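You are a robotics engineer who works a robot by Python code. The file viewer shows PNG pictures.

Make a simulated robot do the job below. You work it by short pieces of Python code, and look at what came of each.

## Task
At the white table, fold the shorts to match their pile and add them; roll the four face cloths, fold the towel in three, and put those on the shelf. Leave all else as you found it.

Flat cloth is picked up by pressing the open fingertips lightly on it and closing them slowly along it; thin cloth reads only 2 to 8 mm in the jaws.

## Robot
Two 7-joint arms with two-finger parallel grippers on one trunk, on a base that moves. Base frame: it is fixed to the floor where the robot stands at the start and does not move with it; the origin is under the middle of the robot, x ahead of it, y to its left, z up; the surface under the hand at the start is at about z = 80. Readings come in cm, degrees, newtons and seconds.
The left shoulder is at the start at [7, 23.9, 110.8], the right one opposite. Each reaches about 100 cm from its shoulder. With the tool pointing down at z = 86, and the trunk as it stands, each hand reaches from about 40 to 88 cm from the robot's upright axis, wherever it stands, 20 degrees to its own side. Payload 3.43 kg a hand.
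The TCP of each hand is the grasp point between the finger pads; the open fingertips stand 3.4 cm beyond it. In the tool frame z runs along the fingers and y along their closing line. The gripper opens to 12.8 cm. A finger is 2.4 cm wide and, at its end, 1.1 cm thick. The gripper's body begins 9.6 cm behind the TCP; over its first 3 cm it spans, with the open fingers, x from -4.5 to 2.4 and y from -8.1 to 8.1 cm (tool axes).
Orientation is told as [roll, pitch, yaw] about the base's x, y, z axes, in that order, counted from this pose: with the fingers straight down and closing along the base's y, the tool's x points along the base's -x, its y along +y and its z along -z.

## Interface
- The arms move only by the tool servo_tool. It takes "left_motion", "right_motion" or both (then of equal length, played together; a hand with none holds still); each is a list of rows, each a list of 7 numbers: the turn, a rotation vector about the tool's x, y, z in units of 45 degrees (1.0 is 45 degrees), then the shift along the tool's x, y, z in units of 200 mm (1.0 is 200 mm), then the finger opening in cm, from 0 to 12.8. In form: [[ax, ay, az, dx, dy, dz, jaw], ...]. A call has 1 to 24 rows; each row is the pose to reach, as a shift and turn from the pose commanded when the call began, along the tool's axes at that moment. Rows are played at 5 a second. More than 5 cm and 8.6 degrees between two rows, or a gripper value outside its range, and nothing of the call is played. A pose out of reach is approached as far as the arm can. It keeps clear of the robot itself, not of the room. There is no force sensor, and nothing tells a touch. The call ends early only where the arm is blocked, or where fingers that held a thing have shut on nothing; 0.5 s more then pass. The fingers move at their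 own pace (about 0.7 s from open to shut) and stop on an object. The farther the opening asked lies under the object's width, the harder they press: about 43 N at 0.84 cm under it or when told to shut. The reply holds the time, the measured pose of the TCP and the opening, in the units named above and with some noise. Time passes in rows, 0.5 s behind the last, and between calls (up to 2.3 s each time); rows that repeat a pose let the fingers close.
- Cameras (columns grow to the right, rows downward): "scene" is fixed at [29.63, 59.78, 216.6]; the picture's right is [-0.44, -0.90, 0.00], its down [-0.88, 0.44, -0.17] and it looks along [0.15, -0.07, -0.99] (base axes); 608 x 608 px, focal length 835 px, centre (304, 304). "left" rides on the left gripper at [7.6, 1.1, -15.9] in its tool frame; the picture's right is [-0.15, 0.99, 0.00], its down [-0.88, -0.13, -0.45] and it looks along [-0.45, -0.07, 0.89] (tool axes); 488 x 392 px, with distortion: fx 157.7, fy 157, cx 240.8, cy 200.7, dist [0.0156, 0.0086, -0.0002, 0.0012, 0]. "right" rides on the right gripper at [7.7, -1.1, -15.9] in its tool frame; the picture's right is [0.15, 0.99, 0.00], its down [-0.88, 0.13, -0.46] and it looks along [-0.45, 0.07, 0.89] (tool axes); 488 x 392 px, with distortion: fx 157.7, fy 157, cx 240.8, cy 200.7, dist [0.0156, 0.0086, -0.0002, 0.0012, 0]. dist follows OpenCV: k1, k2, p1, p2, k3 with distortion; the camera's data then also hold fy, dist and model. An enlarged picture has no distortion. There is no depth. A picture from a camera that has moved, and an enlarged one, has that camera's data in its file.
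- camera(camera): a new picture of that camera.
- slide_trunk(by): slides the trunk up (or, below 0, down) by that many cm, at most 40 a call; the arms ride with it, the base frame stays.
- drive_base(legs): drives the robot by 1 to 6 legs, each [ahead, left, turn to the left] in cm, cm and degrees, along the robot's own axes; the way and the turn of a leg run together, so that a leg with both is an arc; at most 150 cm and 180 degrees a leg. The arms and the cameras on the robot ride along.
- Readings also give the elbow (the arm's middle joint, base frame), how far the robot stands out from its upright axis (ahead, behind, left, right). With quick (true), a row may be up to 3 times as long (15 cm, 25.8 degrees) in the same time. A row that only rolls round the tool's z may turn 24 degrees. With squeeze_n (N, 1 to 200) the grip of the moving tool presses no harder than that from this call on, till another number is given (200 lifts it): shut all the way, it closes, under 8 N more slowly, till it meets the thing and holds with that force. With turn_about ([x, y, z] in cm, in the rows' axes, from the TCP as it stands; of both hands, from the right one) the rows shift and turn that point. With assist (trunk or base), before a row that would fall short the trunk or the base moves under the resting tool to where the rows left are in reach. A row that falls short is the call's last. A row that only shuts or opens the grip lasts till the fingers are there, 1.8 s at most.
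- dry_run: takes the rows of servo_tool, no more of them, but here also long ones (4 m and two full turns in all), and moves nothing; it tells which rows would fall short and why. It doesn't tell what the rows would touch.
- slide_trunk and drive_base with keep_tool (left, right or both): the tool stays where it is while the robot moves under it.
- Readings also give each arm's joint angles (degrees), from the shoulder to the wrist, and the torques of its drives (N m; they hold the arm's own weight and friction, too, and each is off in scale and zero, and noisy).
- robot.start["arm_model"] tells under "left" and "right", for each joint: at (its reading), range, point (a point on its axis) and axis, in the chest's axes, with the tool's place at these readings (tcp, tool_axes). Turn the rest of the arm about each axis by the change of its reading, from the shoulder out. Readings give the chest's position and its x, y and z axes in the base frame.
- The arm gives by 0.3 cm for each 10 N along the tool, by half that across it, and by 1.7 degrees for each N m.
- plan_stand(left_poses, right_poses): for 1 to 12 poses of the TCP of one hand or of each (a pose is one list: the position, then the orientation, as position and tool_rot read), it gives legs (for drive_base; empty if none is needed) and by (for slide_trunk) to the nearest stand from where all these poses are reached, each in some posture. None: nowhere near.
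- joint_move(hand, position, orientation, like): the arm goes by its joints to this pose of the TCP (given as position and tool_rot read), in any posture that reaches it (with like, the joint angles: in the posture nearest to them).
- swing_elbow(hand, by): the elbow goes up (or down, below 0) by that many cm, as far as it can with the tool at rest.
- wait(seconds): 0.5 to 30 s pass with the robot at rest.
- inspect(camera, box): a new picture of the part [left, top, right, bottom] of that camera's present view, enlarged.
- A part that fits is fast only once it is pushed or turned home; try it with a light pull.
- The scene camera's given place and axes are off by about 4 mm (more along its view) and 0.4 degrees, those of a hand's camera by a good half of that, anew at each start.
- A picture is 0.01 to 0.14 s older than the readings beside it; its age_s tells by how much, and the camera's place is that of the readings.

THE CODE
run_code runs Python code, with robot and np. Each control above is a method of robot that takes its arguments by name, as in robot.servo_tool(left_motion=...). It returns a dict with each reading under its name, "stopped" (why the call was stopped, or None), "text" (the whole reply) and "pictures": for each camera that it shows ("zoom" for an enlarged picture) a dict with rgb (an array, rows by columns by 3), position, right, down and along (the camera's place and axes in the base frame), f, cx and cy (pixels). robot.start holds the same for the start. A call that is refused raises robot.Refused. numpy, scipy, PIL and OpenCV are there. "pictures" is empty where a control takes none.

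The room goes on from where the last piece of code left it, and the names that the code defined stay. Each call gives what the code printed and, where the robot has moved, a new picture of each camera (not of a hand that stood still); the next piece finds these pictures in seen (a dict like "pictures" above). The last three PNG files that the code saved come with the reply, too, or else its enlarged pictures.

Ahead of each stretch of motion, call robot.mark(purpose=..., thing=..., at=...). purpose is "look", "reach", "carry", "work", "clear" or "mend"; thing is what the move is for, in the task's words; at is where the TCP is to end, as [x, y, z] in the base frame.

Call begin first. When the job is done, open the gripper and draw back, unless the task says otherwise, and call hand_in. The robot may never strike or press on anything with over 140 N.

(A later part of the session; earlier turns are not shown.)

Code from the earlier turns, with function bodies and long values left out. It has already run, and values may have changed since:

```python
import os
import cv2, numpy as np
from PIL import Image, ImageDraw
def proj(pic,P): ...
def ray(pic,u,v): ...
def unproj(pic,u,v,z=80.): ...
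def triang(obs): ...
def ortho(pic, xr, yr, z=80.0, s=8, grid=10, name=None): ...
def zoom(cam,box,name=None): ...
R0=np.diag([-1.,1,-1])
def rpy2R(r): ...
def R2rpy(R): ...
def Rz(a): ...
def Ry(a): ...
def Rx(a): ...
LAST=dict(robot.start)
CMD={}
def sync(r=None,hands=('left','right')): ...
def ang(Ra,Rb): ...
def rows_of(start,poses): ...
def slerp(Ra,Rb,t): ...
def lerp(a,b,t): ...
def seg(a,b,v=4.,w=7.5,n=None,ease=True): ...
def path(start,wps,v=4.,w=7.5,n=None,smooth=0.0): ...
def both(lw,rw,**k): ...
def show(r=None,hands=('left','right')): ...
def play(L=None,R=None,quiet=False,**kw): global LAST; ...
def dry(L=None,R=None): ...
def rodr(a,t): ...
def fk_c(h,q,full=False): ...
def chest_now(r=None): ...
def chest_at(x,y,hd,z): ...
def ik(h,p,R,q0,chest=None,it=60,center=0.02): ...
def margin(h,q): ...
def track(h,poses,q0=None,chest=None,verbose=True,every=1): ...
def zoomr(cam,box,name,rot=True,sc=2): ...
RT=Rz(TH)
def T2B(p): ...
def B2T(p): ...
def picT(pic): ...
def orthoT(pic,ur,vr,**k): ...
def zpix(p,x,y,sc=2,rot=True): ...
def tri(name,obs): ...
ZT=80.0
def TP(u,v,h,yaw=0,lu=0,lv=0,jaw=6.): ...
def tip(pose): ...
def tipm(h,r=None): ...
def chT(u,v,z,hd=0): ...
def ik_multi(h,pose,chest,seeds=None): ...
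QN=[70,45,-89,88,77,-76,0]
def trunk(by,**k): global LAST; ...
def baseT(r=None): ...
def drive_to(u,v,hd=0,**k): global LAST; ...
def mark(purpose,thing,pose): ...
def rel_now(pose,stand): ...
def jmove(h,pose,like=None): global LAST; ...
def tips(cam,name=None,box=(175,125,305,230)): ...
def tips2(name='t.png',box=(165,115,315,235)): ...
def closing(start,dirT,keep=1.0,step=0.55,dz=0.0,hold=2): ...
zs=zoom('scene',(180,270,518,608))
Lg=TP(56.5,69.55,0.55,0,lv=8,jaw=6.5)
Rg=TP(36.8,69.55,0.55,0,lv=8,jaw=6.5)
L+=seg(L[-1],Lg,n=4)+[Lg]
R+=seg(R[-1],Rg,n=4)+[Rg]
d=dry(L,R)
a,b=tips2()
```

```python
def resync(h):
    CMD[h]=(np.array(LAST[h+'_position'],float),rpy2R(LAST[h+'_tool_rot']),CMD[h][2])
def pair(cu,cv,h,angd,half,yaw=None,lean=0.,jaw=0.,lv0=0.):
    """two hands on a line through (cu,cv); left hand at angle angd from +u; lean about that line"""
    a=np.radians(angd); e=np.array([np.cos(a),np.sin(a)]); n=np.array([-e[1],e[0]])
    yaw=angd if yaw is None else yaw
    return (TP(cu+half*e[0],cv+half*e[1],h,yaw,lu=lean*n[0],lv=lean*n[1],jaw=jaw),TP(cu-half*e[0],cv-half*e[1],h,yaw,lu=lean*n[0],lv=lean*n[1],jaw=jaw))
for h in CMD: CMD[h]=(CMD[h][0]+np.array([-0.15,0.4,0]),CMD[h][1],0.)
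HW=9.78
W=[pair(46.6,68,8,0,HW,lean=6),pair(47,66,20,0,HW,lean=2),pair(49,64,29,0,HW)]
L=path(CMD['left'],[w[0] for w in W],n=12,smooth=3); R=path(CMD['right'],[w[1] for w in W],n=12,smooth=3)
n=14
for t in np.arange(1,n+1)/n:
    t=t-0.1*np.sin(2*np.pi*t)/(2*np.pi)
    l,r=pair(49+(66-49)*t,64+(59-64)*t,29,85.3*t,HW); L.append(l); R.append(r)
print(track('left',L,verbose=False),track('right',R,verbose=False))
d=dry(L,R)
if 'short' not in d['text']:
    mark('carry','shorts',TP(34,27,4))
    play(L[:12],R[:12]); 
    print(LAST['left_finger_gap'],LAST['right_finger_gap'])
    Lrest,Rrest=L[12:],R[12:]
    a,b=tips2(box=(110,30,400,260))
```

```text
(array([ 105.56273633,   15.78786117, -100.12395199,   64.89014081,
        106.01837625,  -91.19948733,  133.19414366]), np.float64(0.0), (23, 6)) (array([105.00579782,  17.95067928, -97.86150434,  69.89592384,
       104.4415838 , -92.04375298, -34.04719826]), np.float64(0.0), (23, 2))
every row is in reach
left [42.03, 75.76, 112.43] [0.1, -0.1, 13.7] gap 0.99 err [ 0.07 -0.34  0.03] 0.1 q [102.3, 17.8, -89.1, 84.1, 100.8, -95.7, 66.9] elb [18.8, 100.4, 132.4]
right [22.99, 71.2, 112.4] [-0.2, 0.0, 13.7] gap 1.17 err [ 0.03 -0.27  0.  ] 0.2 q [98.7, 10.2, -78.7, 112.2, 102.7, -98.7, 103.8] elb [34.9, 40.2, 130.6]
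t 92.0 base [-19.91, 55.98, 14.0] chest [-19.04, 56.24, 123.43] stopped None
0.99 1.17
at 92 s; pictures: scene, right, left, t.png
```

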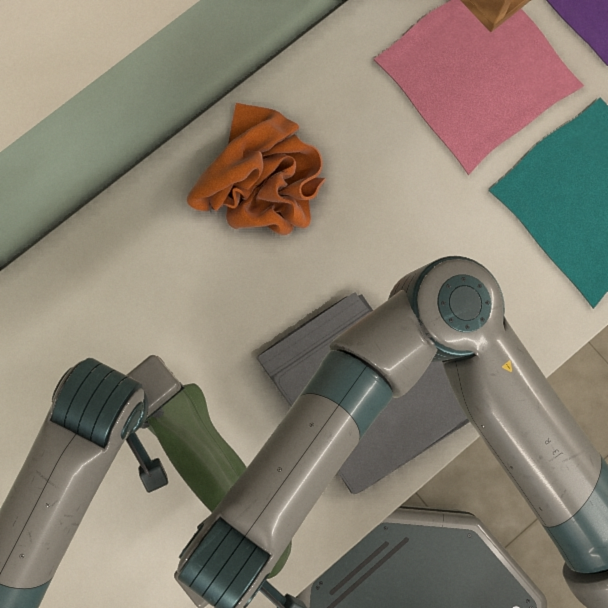

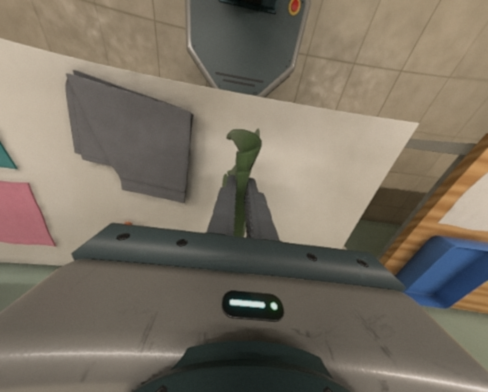

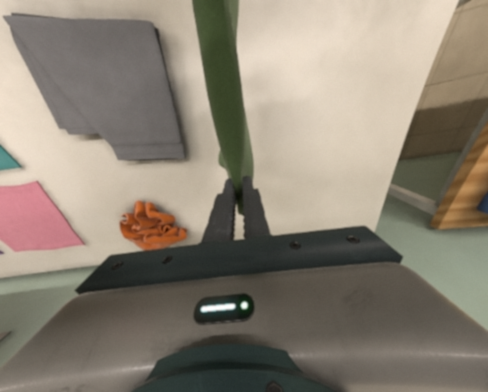

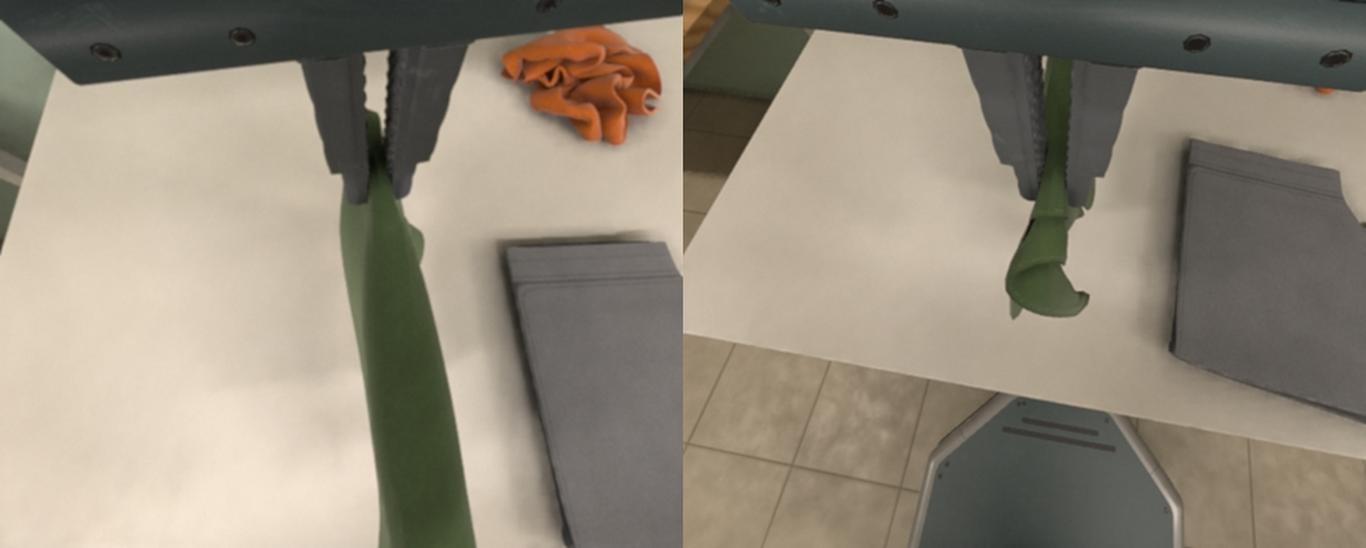

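```python
for h in CMD: CMD[h]=(CMD[h][0]+np.array([0.1,-0.3,0]),CMD[h][1],0.)
play(Lrest,Rrest)
b=baseT(); drive_to(b[0]-9,b[1]-23.5,b[2])
print([np.round(tipm(h),2) for h in ('left','right')])
a,b=tips2(box=(110,30,400,260))
```

```text
left [48.64, 82.56, 112.39] [0.0, 0.0, 99.0] gap 0.86 err [ 0.01 -0.05 -0.01] 0.0 q [103.6, 16.6, -94.8, 66.7, 102.1, -94.2, 135.2] elb [19.0, 99.6, 133.2]
right [51.69, 63.44, 112.35] [-0.1, 0.2, 98.8] gap 0.72 err [ 0.    0.15 -0.05] 0.3 q [97.5, 18.5, -82.5, 71.6, 93.3, -101.5, -31.1] elb [35.4, 34.1, 129.4]
t 99.0 base [-19.91, 55.98, 14.0] chest [-18.96, 56.23, 123.52] stopped None
left [45.42, 57.2, 112.37] [0.1, 0.0, 99.0] gap 0.86 err [0. 0. 0.] 0.0 q [103.6, 16.6, -94.8, 66.6, 102.1, -94.2, 135.2] elb [15.8, 74.2, 133.2]
right [48.46, 38.09, 112.35] [0.0, 0.1, 99.0] gap 0.72 err [0. 0. 0.] 0.0 q [97.5, 18.5, -82.4, 71.5, 93.4, -101.5, -31.5] elb [32.09, 8.7, 129.4]
t 101.8 base [-22.67, 30.24, 13.4] chest [-22.21, 30.94, 123.52] stopped None
baseT [-14.9  34.7  -0.3]
[array([57.66, 44.82, 28.97]), array([56.1 , 25.53, 28.95])]
at 102 s; pictures: scene, right, left, t.png
```

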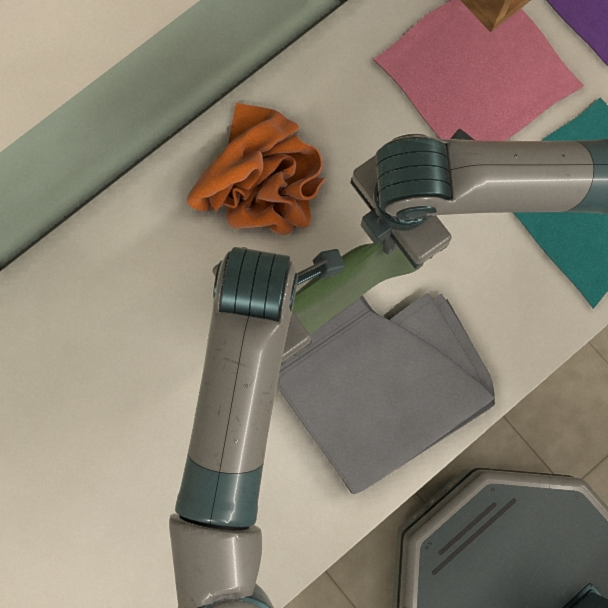

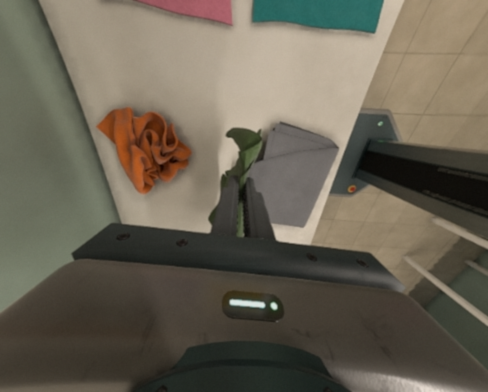

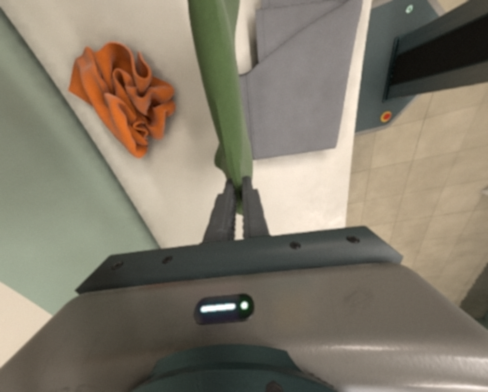

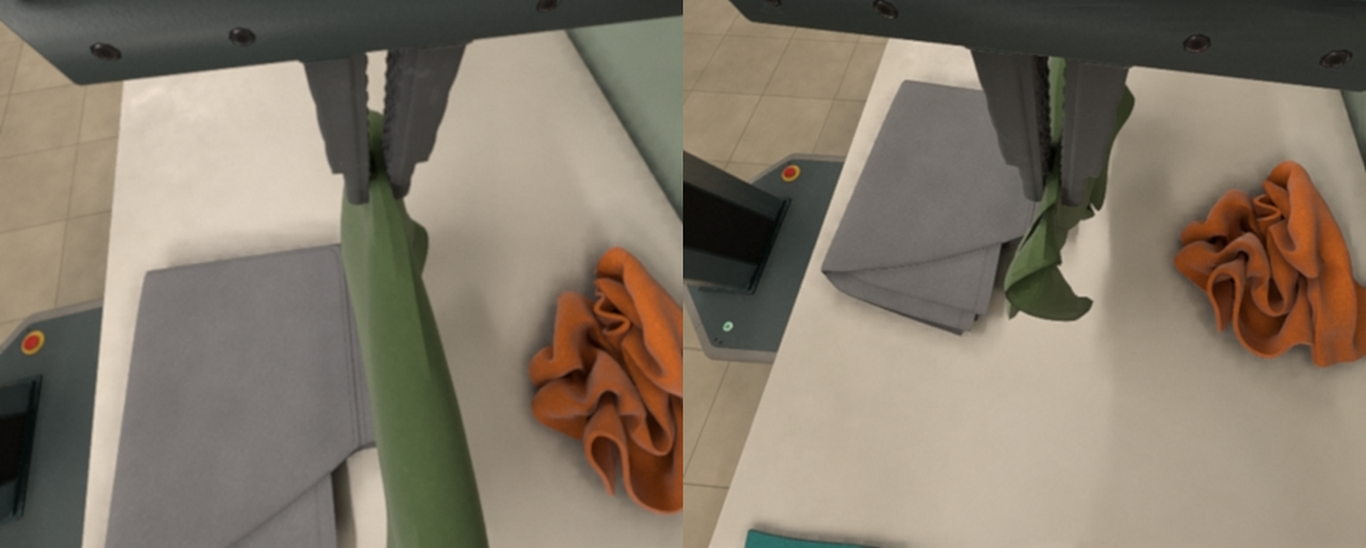

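```python
a,b=tips2(box=(185,110,305,220))
zs=zoom('scene',(250,170,470,390),'zs.png')
```

```text
at 105 s; pictures: t.png, zs.png
```

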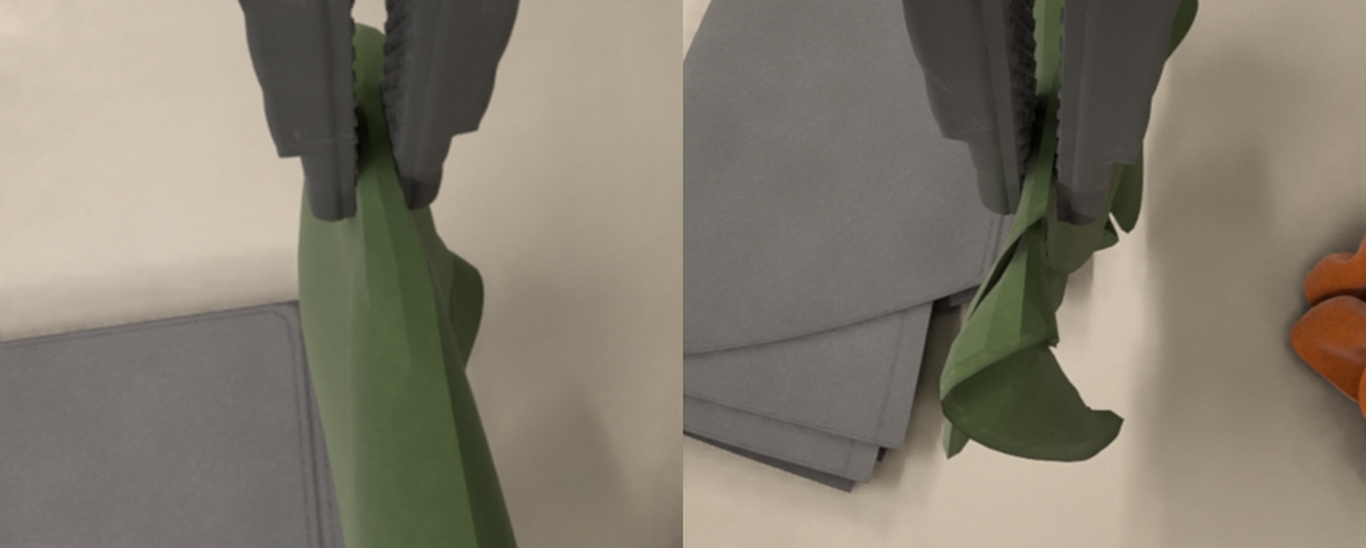

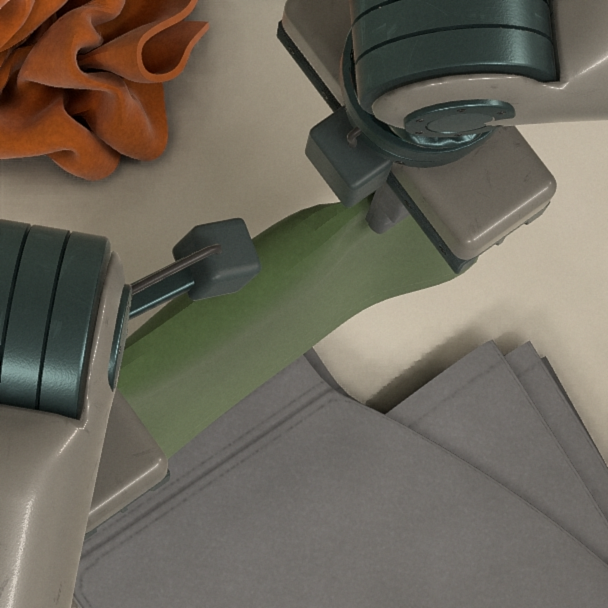

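```python
for h in CMD: CMD[h]=(CMD[h][0],CMD[h][1],0.)
ef=np.array([np.cos(np.radians(-4.7)),np.sin(np.radians(-4.7))]); Cf=np.array([34.8,36.9])
def lay(s,h,lean,jaw=0.):
    c=Cf+ef*s; return pair(c[0],c[1],h,85.3,HW,lean=lean,jaw=jaw)
W=[lay(25,26.5,0),lay(22,23.5,3),lay(16,19,10),lay(9,13,20),lay(3,7,30),lay(0,4.1,35)]
L=path(CMD['left'],[w[0] for w in W],v=2.2,smooth=2); R=path(CMD['right'],[w[1] for w in W],n=len(L),smooth=2)
print(len(L)); d=dry(L,R)
if 'short' not in d['text']:
    mark('carry','shorts',W[-1][1])
    play(L,R)
    print([np.round(tipm(h),2) for h in ('left','right')])
    a,b=tips2(box=(60,30,330,260))
```

```text
20
every row is in reach
left [21.7, 53.43, 87.17] [-35.7, 0.2, 98.9] gap 0.77 err [ 0.08 -0.01  0.28] 0.7 q [49.3, 34.9, -79.6, 138.4, 20.1, -102.2, 172.6] elb [0.7, 83.7, 99.9]
right [24.79, 34.16, 87.26] [-36.1, -0.2, 99.2] gap 0.77 err [0.11 0.04 0.37] 1.1 q [72.6, 23.4, -107.4, 136.6, 29.9, -104.1, 28.6] elb [30.3, 4.5, 110.5]
t 109.3 base [-22.66, 30.24, 13.4] chest [-22.48, 30.88, 123.54] stopped None
[array([35.71, 46.6 ,  4.41]), array([34.17, 27.17,  4.51])]
at 109 s; pictures: scene, right, left, t.png
```

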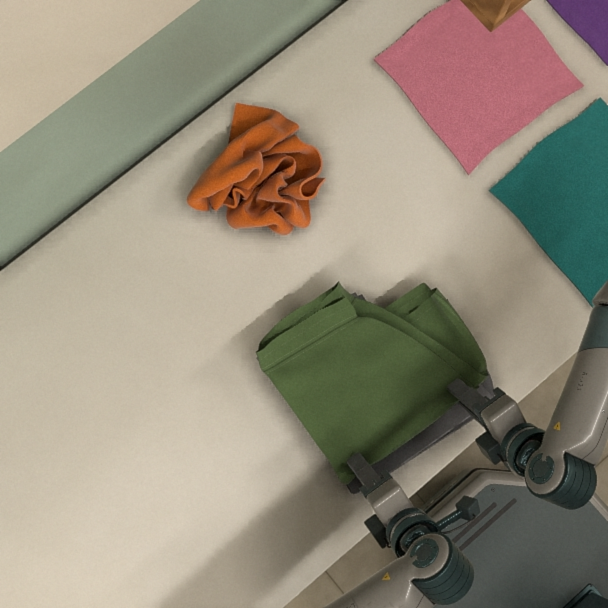

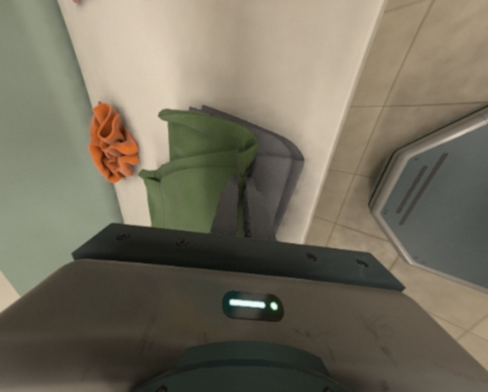

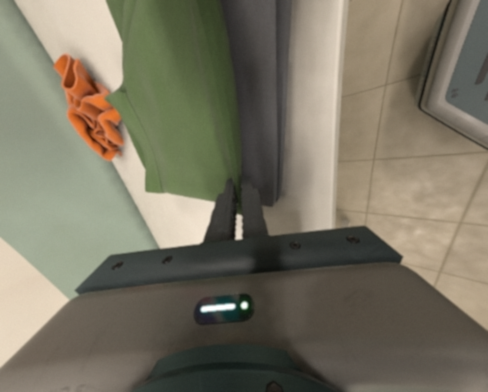

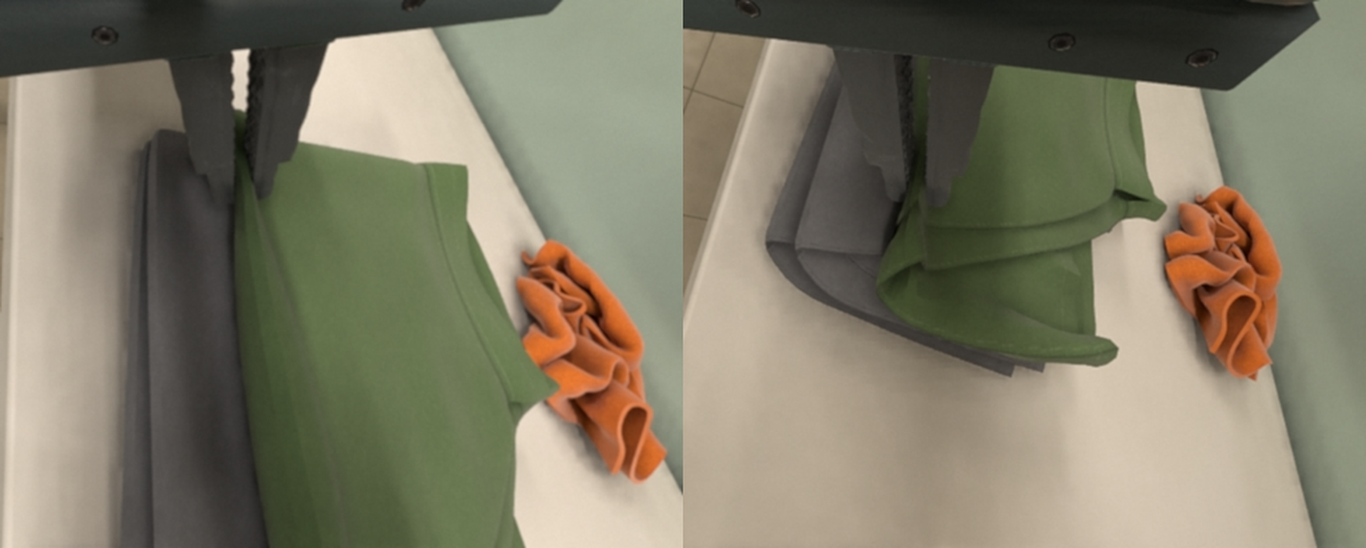

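```python
zs=zoom('scene',(230,250,520,540))
orthoT(zs,(22,68),(10,58),z=83.5,name='o1.png',s=18,grid=5)
a,b=tips2(box=(150,90,310,220))
```

```text
at 109 s; pictures: o1.png, t.png
```

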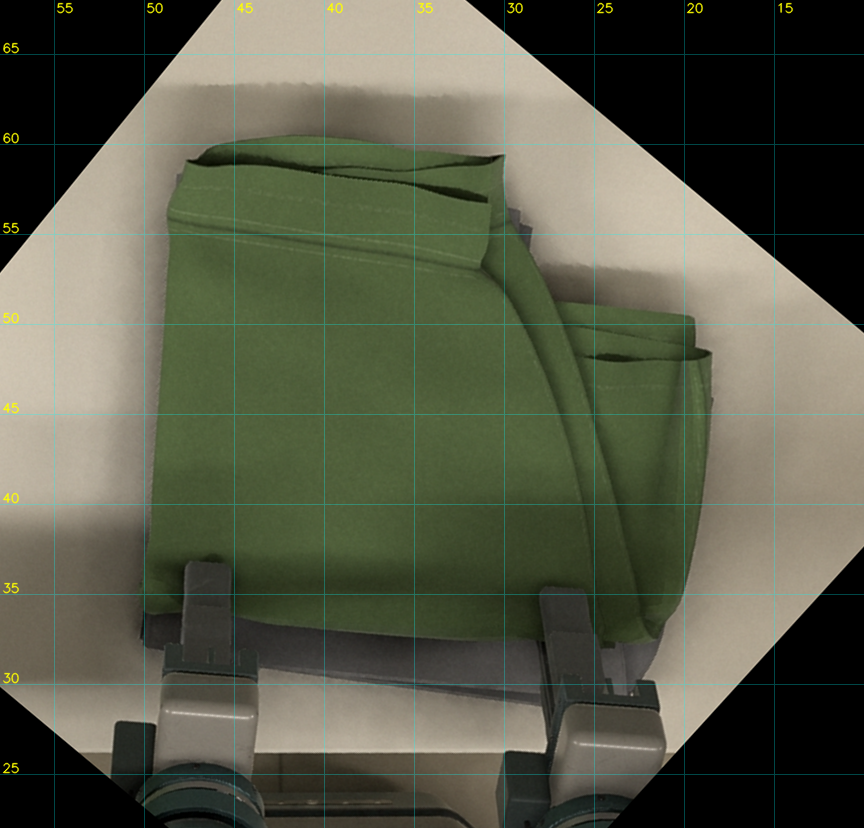

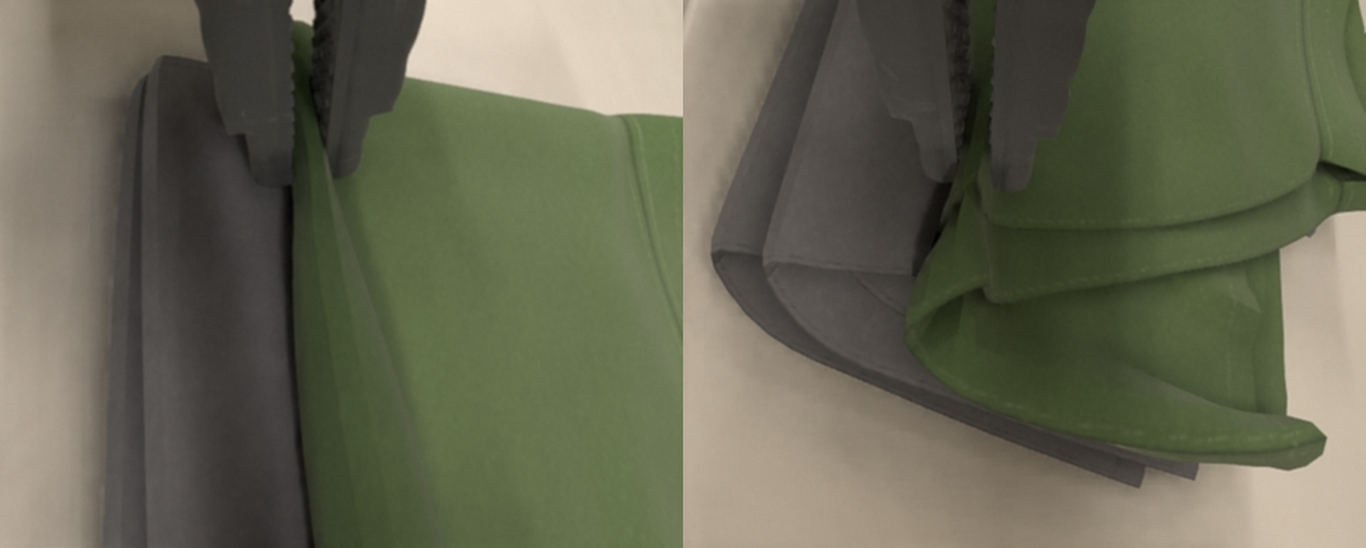

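```python
def lay2(sl,sr,h,lean,jaw=0.): return lay(sl,h,lean,jaw)[0],lay(sr,h,lean,jaw)[1]
W=[lay2(0,0,5.1,33),lay2(-1.1,-1.9,5.1,28)]
L=path(CMD['left'],[w[0] for w in W],n=5); R=path(CMD['right'],[w[1] for w in W],n=5)
w=lay2(-0.1,-0.9,5.6,26,3.0); L+=seg(L[-1],w[0],n=3,ease=False); R+=seg(R[-1],w[1],n=3,ease=False)
W=[lay2(-2.5,-3.3,6.2,15,3.0),lay2(-5,-5.5,7.0,5,3.0),lay2(-5,-5.5,10,0,3.0)]
L+=path(L[-1],[w[0] for w in W],n=8,smooth=1); R+=path(R[-1],[w[1] for w in W],n=8,smooth=1)
d=dry(L,R)
if 'short' not in d['text']:
    play(L[:5],R[:5],quiet=True)
    mark('clear','shorts',R[-1])
    play(L[5:],R[5:])
    zs=zoom('scene',(230,250,520,540))
    orthoT(zs,(22,68),(10,58),z=84,name='o1.png',s=18,grid=5)
    a,b=tips2(box=(60,30,330,260))
```

```text
every row is in reach
left [18.58, 53.03, 93.28] [-0.4, -0.1, 99.1] gap 3.02 err [-0.03  0.06 -0.12] 0.4 q [59.1, 30.4, -63.9, 127.8, 72.9, -112.7, 173.1] elb [6.5, 82.2, 105.0]
right [21.11, 33.55, 93.41] [0.0, 0.0, 99.0] gap 3.02 err [-0.06 -0.02  0.01] 0.0 q [78.7, 28.3, -88.4, 128.6, 79.6, -93.2, 14.5] elb [31.1, 1.3, 115.9]
t 114.5 base [-22.68, 30.24, 13.4] chest [-22.41, 30.87, 123.47] stopped None
at 115 s; pictures: scene, right, left, o1.png, t.png
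```

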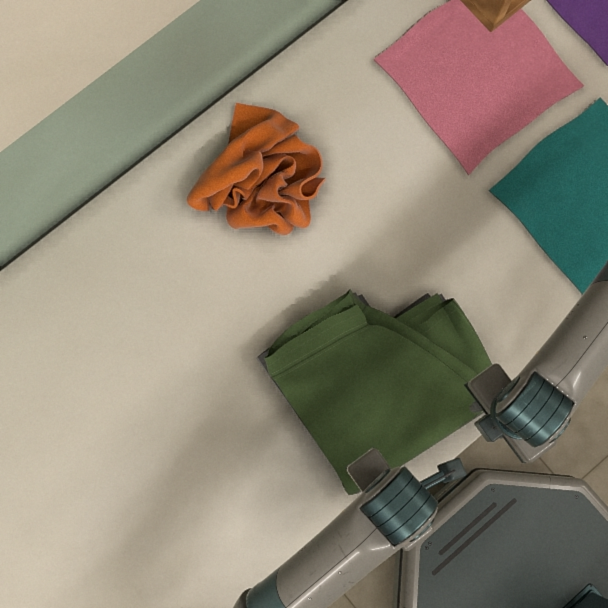

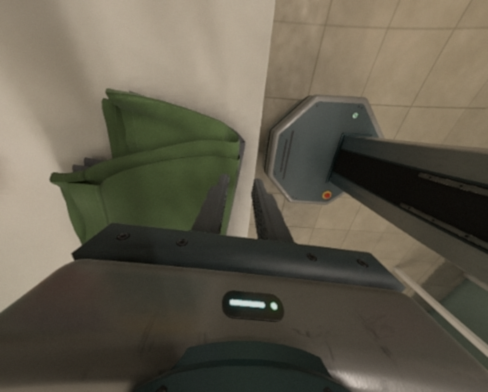

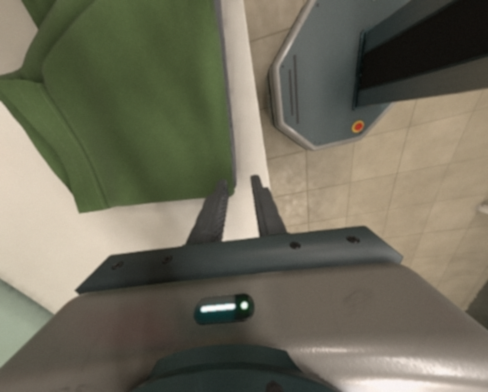

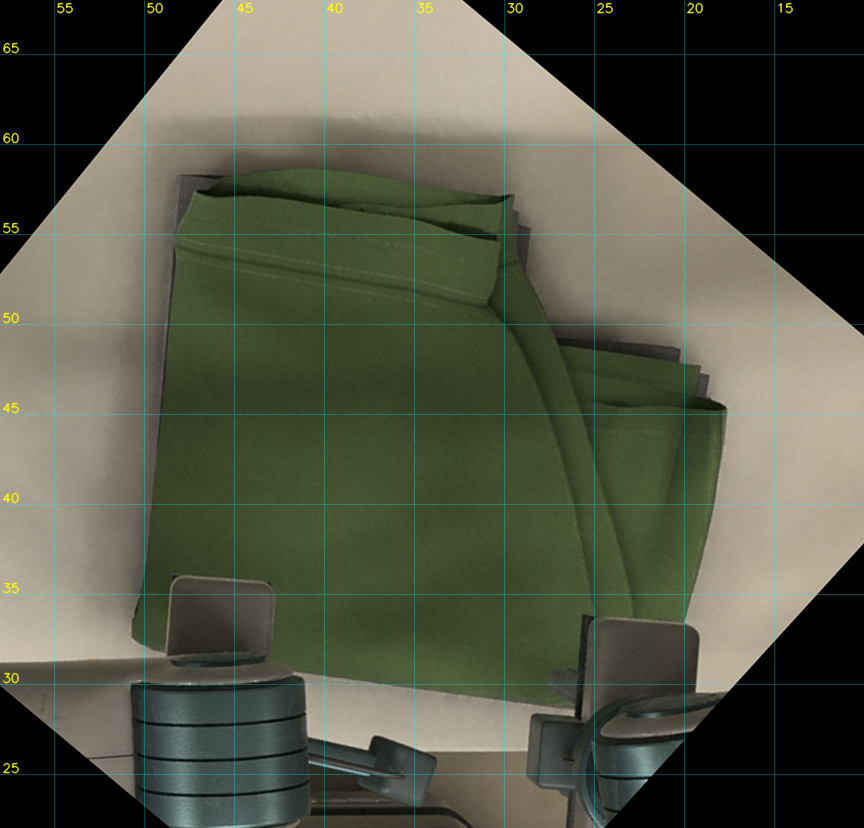

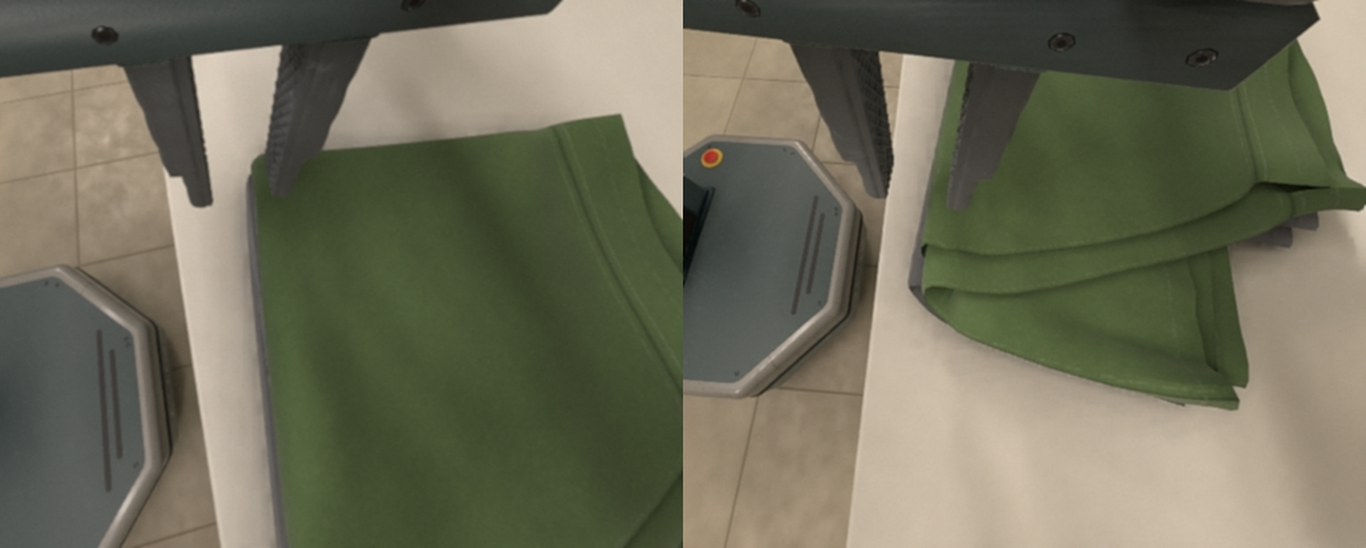

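```python
b=zoom('right',(40,70,200,200)); Image.fromarray(b['rgb'][::-1,::-1]).resize((976,784),Image.LANCZOS).save('t.png')
zs2=zoom('scene',(380,265,500,385),'zs.png')
zc1=zoom('scene',(360,0,608,320))
orthoT(zc1,(25,100),(-40,10),z=80.3,name='o1.png',s=12,grid=5)
```

```text
at 115 s; pictures: t.png, zs.png, o1.png
```

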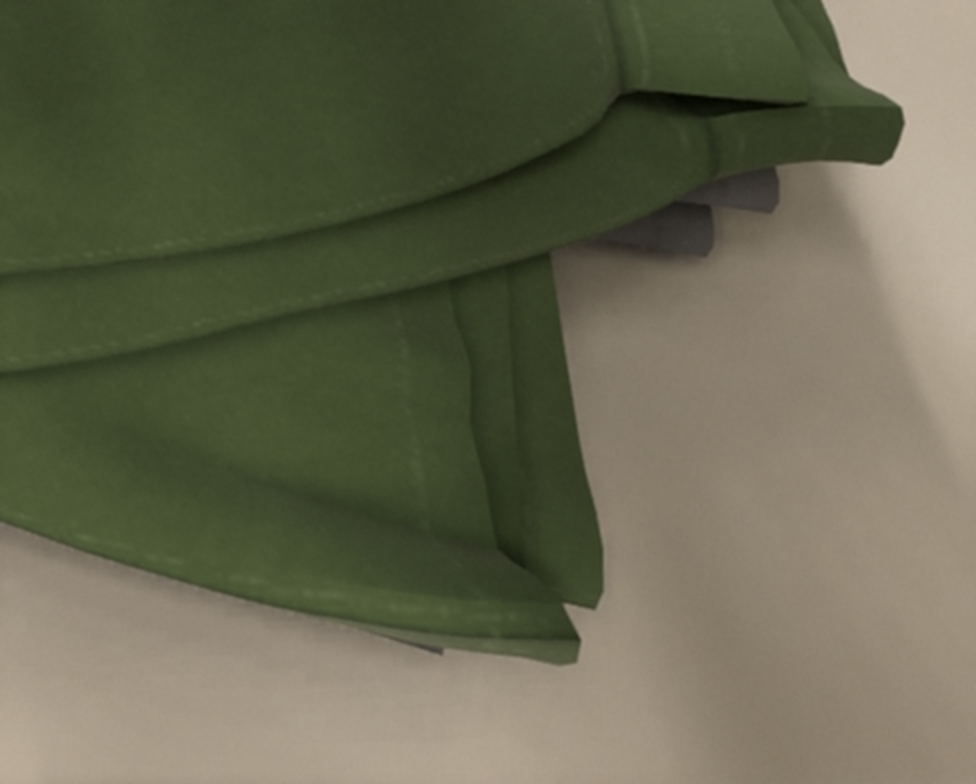

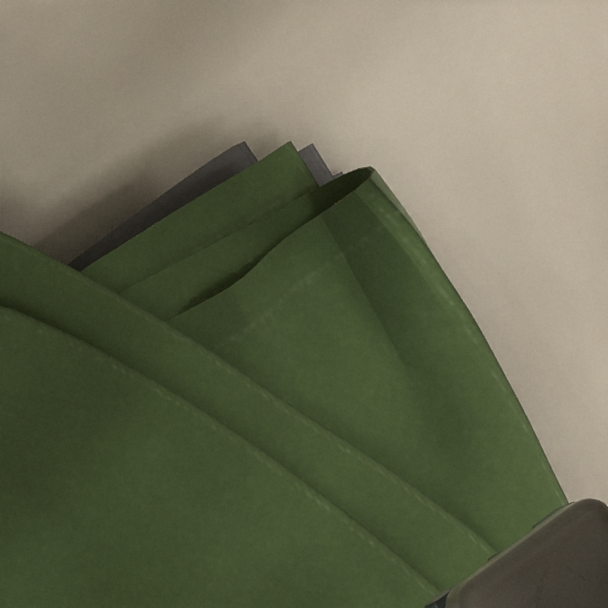

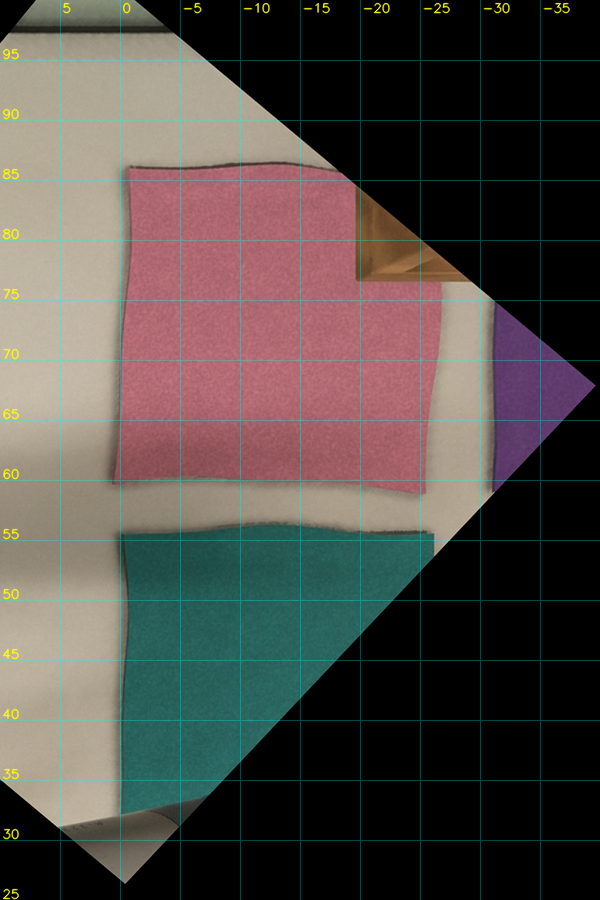

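```python
import shutil, importlib
print(shutil.which('gcc'),shutil.which('cc'),shutil.which('clang'),importlib.util.find_spec('numba'),os.cpu_count())
def RP(hand,u,vc,h,lean,jaw,half=6.7,splay=8.,rot=0.,uc=None):
    """rolling pose: closing along u, camera outboard, hand splayed outward; lean about v (+ = wrist away from robot)"""
    s=1 if hand=='left' else -1
    Rr=RT@Rz(rot)@Ry(lean)@Rx(-s*splay)@Rz(-90*s)@R0
    p=np.array([u,vc,ZT+h])+Rz(rot)@np.array([0,s*half,0])
    return (T2B(p)-3.4*Rr[:,2],Rr,jaw)
for zb in (112,118,124,130):
  for ub in (-12,-6,0):
    ch=chT(ub,-13,zb); q=np.array(QN,float); res=[]
    for lean,u,h in ((0,54,0),(25,53,1),(42,53,1.2),(0,52,2),(-40,51,2),(-60,51,2.5),(-70,51,3)):
        P=RP('left',u,-13,h,lean,3); q,ep,er,pts=ik('left',P[0],P[1],q,ch,it=60)
        res.append('%d:%.1f/%s e%s'%(lean,ep+er/3,margin('left',q),np.round(B2T(pts[3])-[0,0,80]).astype(int)) if lean in (42,-70,0) and u!=52 else '%d:%.1f/%s'%(lean,ep+er/3,margin('left',q)))
    print(zb,ub,' '.join(res))
```

```text
None None None None 2
112 -12 0:0.0/(33, 6) e[35 25 28] 25:0.0/(18, 6) 42:1.4/(1, 5) e[37  4 27] 0:0.0/(41, 6) -40:0.0/(20, 4) -60:0.0/(14, 4) -70:0.0/(14, 4) e[23 31  7]
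112 -6 0:0.0/(34, 6) e[40 28 28] 25:0.0/(23, 6) 42:0.0/(9, 6) e[43 16 27] 0:0.0/(37, 6) -40:0.0/(10, 4) -60:0.0/(6, 4) -70:0.0/(6, 4) e[25 30  2]
112 0 0:0.0/(33, 4) e[45 30 28] 25:0.0/(26, 6) 42:0.0/(15, 6) e[48 22 27] 0:0.0/(29, 4) -40:0.0/(1, 4) -60:2.0/(1, 4) -70:1.0/(1, 4) e[39 28 10]
118 -12 0:0.0/(36, 6) e[34 25 30] 25:0.0/(20, 6) 42:2.7/(1, 6) e[36  1 30] 0:15.8/(1, 4) -40:33.1/(1, 4) -60:39.4/(1, 2) -70:35.5/(1, 2) e[18 -7  7]
118 -6 0:0.0/(36, 6) e[39 28 30] 25:0.0/(25, 6) 42:0.0/(10, 6) e[43 14 29] 0:0.0/(38, 6) -40:0.0/(14, 4) -60:0.0/(11, 4) -70:0.0/(13, 4) e[20 30  5]
118 0 0:0.0/(35, 4) e[44 30 30] 25:0.0/(28, 6) 42:0.0/(17, 6) e[47 20 29] 0:0.0/(31, 4) -40:0.0/(5, 4) -60:0.0/(4, 4) -70:0.0/(7, 4) e[19 29  1]
124 -12 0:0.0/(38, 6) e[33 24 31] 25:0.0/(21, 6) 42:4.5/(5, 6) e[36  7 32] 0:0.0/(38, 6) -40:0.0/(28, 4) -60:0.0/(26, 4) -70:0.0/(28, 4) e[16 30 12]
124 -6 0:0.0/(38, 6) e[38 27 31] 25:0.0/(26, 6) 42:0.0/(10, 6) e[42 11 31] 0:0.0/(40, 6) -40:0.0/(19, 4) -60:0.0/(18, 4) -70:0.0/(21, 4) e[17 30 10]
124 0 0:0.0/(38, 6) e[43 29 31] 25:0.0/(29, 6) 42:0.0/(18, 6) e[47 19 31] 0:0.0/(34, 4) -40:0.0/(11, 4) -60:0.0/(12, 4) -70:0.0/(15, 4) e[17 30  7]
130 -12 0:0.0/(41, 6) e[32 23 34] 25:0.0/(22, 6) 42:5.9/(7, 4) e[34  4 36] 0:13.1/(1, 4) -40:29.5/(1, 4) -60:29.8/(1, 2) -70:27.1/(1, 2) e[14 -7 16]
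130 -6 0:0.0/(41, 6) e[37 26 33] 25:0.0/(27, 6) 42:0.5/(8, 6) e[40  5 34] 0:0.0/(38, 6) -40:0.0/(25, 4) -60:0.0/(26, 4) -70:0.0/(29, 4) e[15 29 14]
130 0 0:0.0/(41, 6) e[42 28 33] 25:0.0/(31, 6) 42:0.0/(19, 6) e[46 16 33] 0:0.0/(38, 4) -40:0.0/(17, 4) -60:0.0/(20, 4) -70:0.0/(24, 4) e[16 30 13]
at 115 s; pictures: none, as the robot has not moved
```

```python
st=(-3,-13,0)
for h in CMD: resync(h)
Lp=rel_now(RP('left',53,-13,11,0,4.),st); Rp=rel_now(RP('right',53,-13,11,0,4.),st)
Lmid=TP(38,50,12,0,jaw=3.5)
L=path(CMD['left'],[Lmid,Lp],w=8.2,smooth=3,n=24); R=path(CMD['right'],[Rp],n=24)
print(len(L),track('left',L,verbose=False),track('right',R,verbose=False)); d=dry(L,R)
if 'short' not in d['text']:
    mark('reach','face cloths',RP('right',54,-13,0,0,4))
    play(L,R); drive_to(*st)
    print([np.round(tipm(h),2) for h in ('left','right')])
```

```text
24 (array([ 84.92132882,  29.19027638, -92.20561424, 106.85448489,
        86.13881469, -78.89544932, -12.59656569]), np.float64(0.0), (4, 7)) (array([ 84.79126444,  30.8317755 , -91.99707551, 107.72878704,
        86.033782  , -79.22366232, -12.8079217 ]), np.float64(0.0), (17, 4))
every row is in reach
left [30.18, 50.19, 94.37] [-0.3, -8.1, -76.8] gap 3.92 err [ 0.05 -0.01  0.  ] 0.4 q [77.2, 28.7, -81.4, 107.3, 81.8, -87.7, -13.2] elb [11.2, 81.9, 115.4]
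right [33.45, 36.21, 94.4] [0.1, -8.2, 103.3] gap 3.94 err [-0.01 -0.03  0.03] 0.2 q [79.2, 31.2, -84.2, 108.7, 83.0, -85.1, -12.8] elb [30.8, -0.8, 116.7]
t 119.9 base [-22.67, 30.24, 13.4] chest [-22.35, 30.86, 123.54] stopped None
left [53.02, 6.92, 94.37] [-0.3, -8.1, -76.4] gap 3.92 err [0. 0. 0.] 0.0 q [77.2, 28.7, -81.4, 107.4, 81.8, -87.7, -13.1] elb [34.0, 38.5, 115.4]
right [56.42, -7.04, 94.4] [0.1, -8.1, 103.6] gap 3.94 err [0. 0. 0.] 0.0 q [79.1, 31.2, -84.2, 108.7, 82.9, -85.1, -12.9] elb [54.0, -44.2, 116.7]
t 123.0 base [0.17, -13.07, 14.0] chest [0.62, -12.68, 123.54] stopped None
baseT [ -2.9 -12.7   0.3]
[array([53.13, -6.31, 11.  ]), array([ 53.14, -19.72,  11.03])]
at 123 s; pictures: scene, right, left
```

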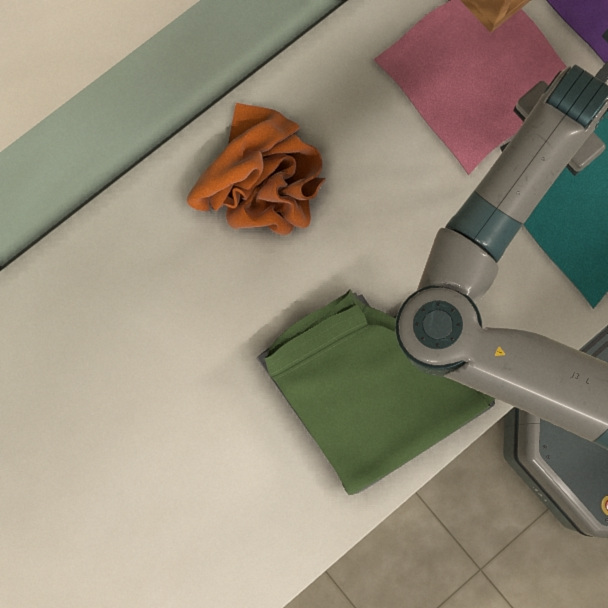

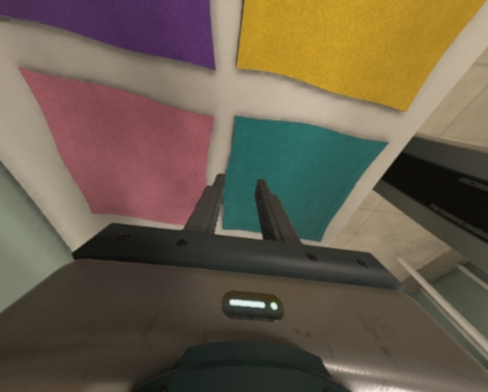

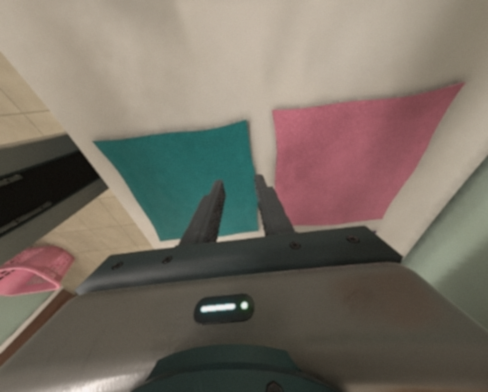

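```python
V5=dict(seen)
a=zoom('left',(80,90,300,260)); b=zoom('right',(190,90,410,260))
orthoT(a,(25,65),(-32,6),z=80.35,name='o1.png',s=20,grid=5)
orthoT(b,(25,65),(-32,6),z=80.35,name='o2.png',s=20,grid=5)
c=zoom('left',(215,95,295,160)); e=zoom('right',(190,50,290,130))
im=np.hstack([c['rgb'],e['rgb']]); Image.fromarray(im).resize((1366,548),Image.LANCZOS).save('t.png')
for z in (0,15,30): print('basket',z,[np.round(B2T(unproj(V5['left'],u,v,z))) for u,v in ((72,255),(60,292),(40,245),(0,275))])
print('wall base',[np.round(B2T(unproj(V5['left'],u,v,0))) for u,v in ((60,300),(10,355))],[np.round(B2T(unproj(V5['right'],u,v,0))) for u,v in ((440,290),(470,345))])
print('rack foot',[np.round(B2T(unproj(V5['right'],u,v,0))) for u,v in ((398,259),(458,264))])
```

```text
basket 0 [array([-141., -114.,    0.]), array([-209., -180.,    0.]), array([-157.,  -94.,    0.]), array([-232., -130.,    0.])]
basket 15 [array([-114.,  -98.,   15.]), array([-173., -154.,   15.]), array([-128.,  -81.,   15.]), array([-193., -112.,   15.])]
basket 30 [array([-87., -82.,  30.]), array([-136., -129.,   30.]), array([-99., -67.,  30.]), array([-154.,  -93.,   30.])]
wall base [array([-225., -199.,    0.]), array([-461., -371.,    0.])] [array([-216.,  141.,    0.]), array([-395.,  290.,    0.])]
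rack foot [array([-131.,   95.,    0.]), array([-190.,   91.,    0.])]
at 123 s; pictures: o1.png, o2.png, t.png
```

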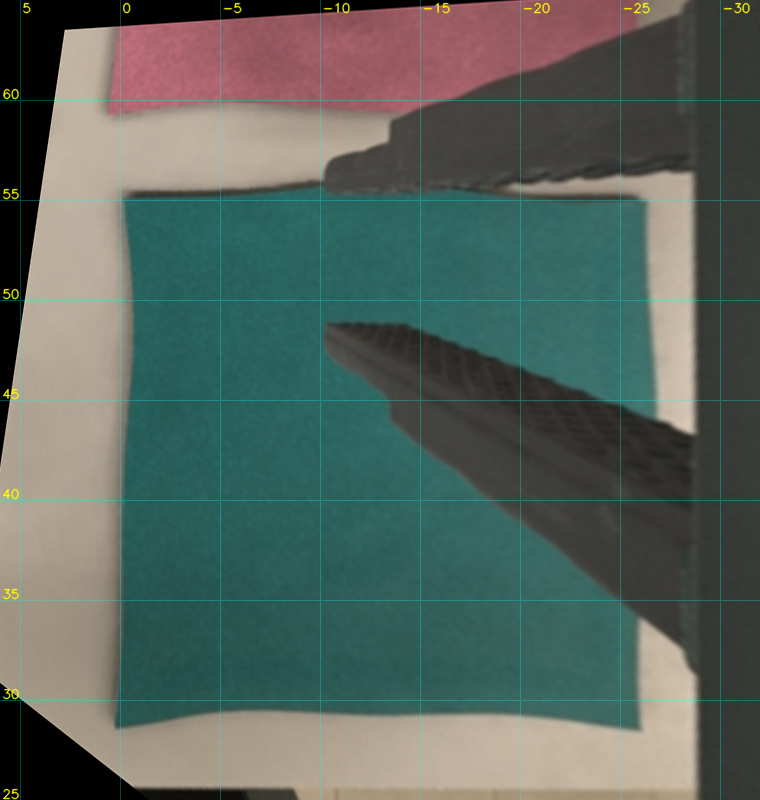

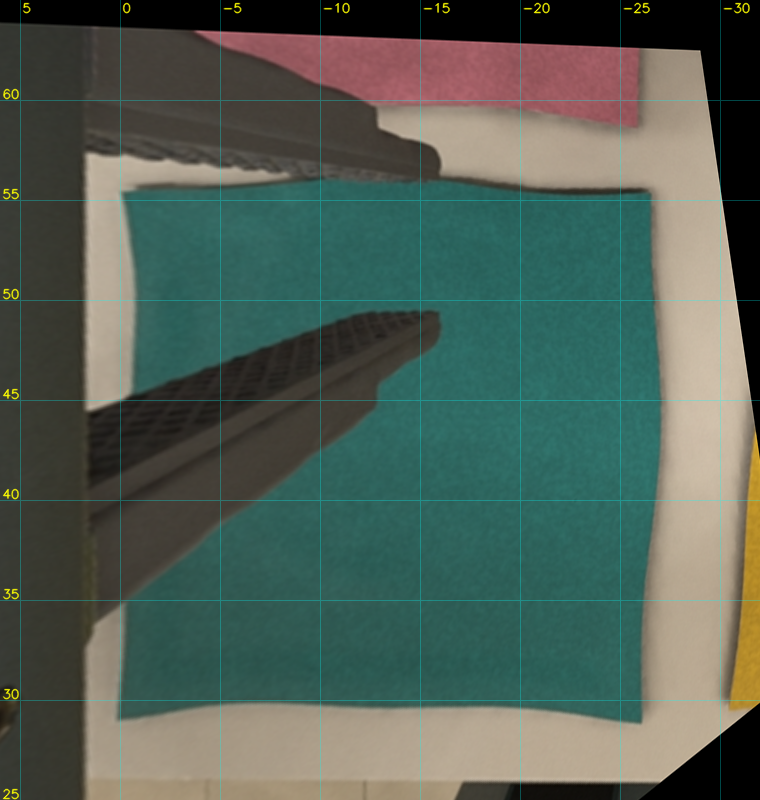

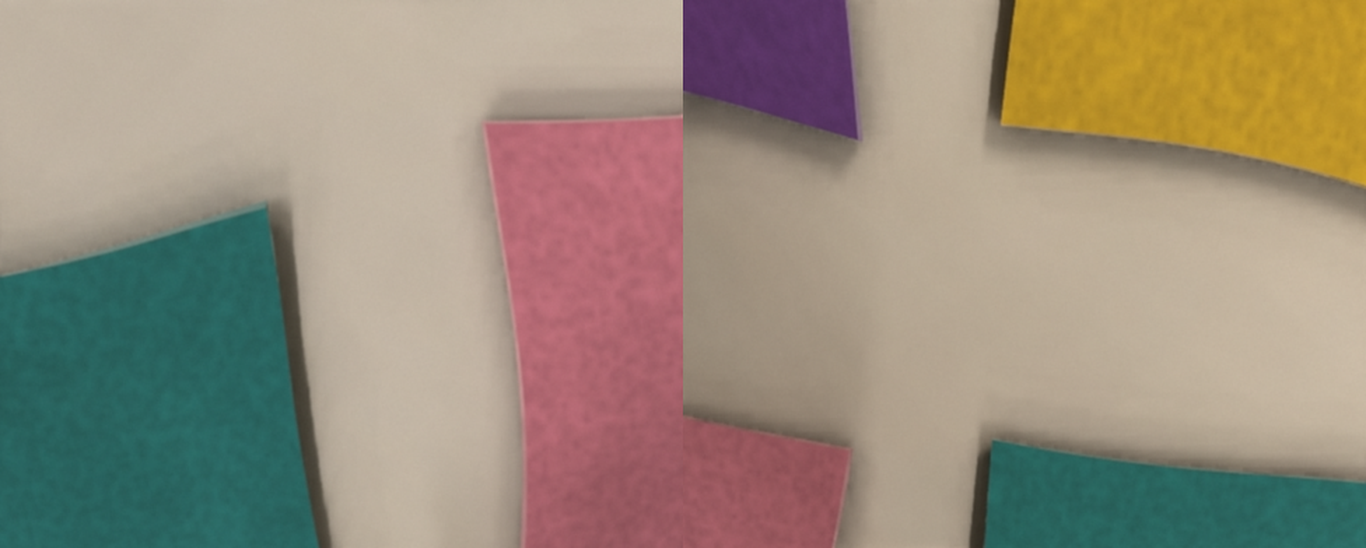

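```python
VC=-13.1
def RPs(u,h,lean,jaw,**k): return RP('left',u,VC,h,lean,jaw,**k),RP('right',u,VC,h,lean,jaw,**k)
def path2(W,start=None,**k):
    s=start or (CMD['left'],CMD['right'])
    L=path(s[0],[w[0] for w in W],**k); k=dict(k); k['n']=len(L)
    return L,path(s[1],[w[1] for w in W],**k)
def seg2(a,b,**k): return seg(a[0],b[0],**k),seg(a[1],b[1],**k)
def cat(*S):
    return sum([s[0] for s in S],[]),sum([s[1] for s in S],[])
def end(S): return S[0][-1],S[1][-1]
def rep(): print('tips',[np.round(tipm(h),2) for h in ('left','right')],'gaps',LAST['left_finger_gap'],LAST['right_finger_gap'])
A=path2([RPs(53.8,1.3,4,4.)],v=3); B=seg2(end(A),RPs(53.8,0.2,4,4.),n=3)
mark('reach','face cloths',end(B)[1])
play(*cat(A,B),squeeze_n=15); rep()
a,b=tips2()
```

```text
left [53.97, 6.93, 83.75] [-4.2, -7.9, -75.9] gap 3.92 err [ 0.07 -0.1   0.19] 0.3 q [68.8, 26.6, -84.8, 97.7, 77.1, -82.1, -20.2] elb [33.3, 36.7, 109.5]
right [57.37, -6.98, 83.75] [4.1, -8.0, 103.1] gap 3.94 err [ 0.07 -0.07  0.19] 0.1 q [70.6, 28.9, -87.4, 98.9, 78.5, -79.7, -19.9] elb [52.9, -42.9, 110.7]
t 124.6 base [0.19, -13.1, 14.0] chest [0.69, -12.84, 123.55] stopped None
tips [array([53.83, -6.51,  0.39]), array([ 53.85, -19.89,   0.39])] gaps 3.92 3.94
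at 125 s; pictures: scene, right, left, t.png
```

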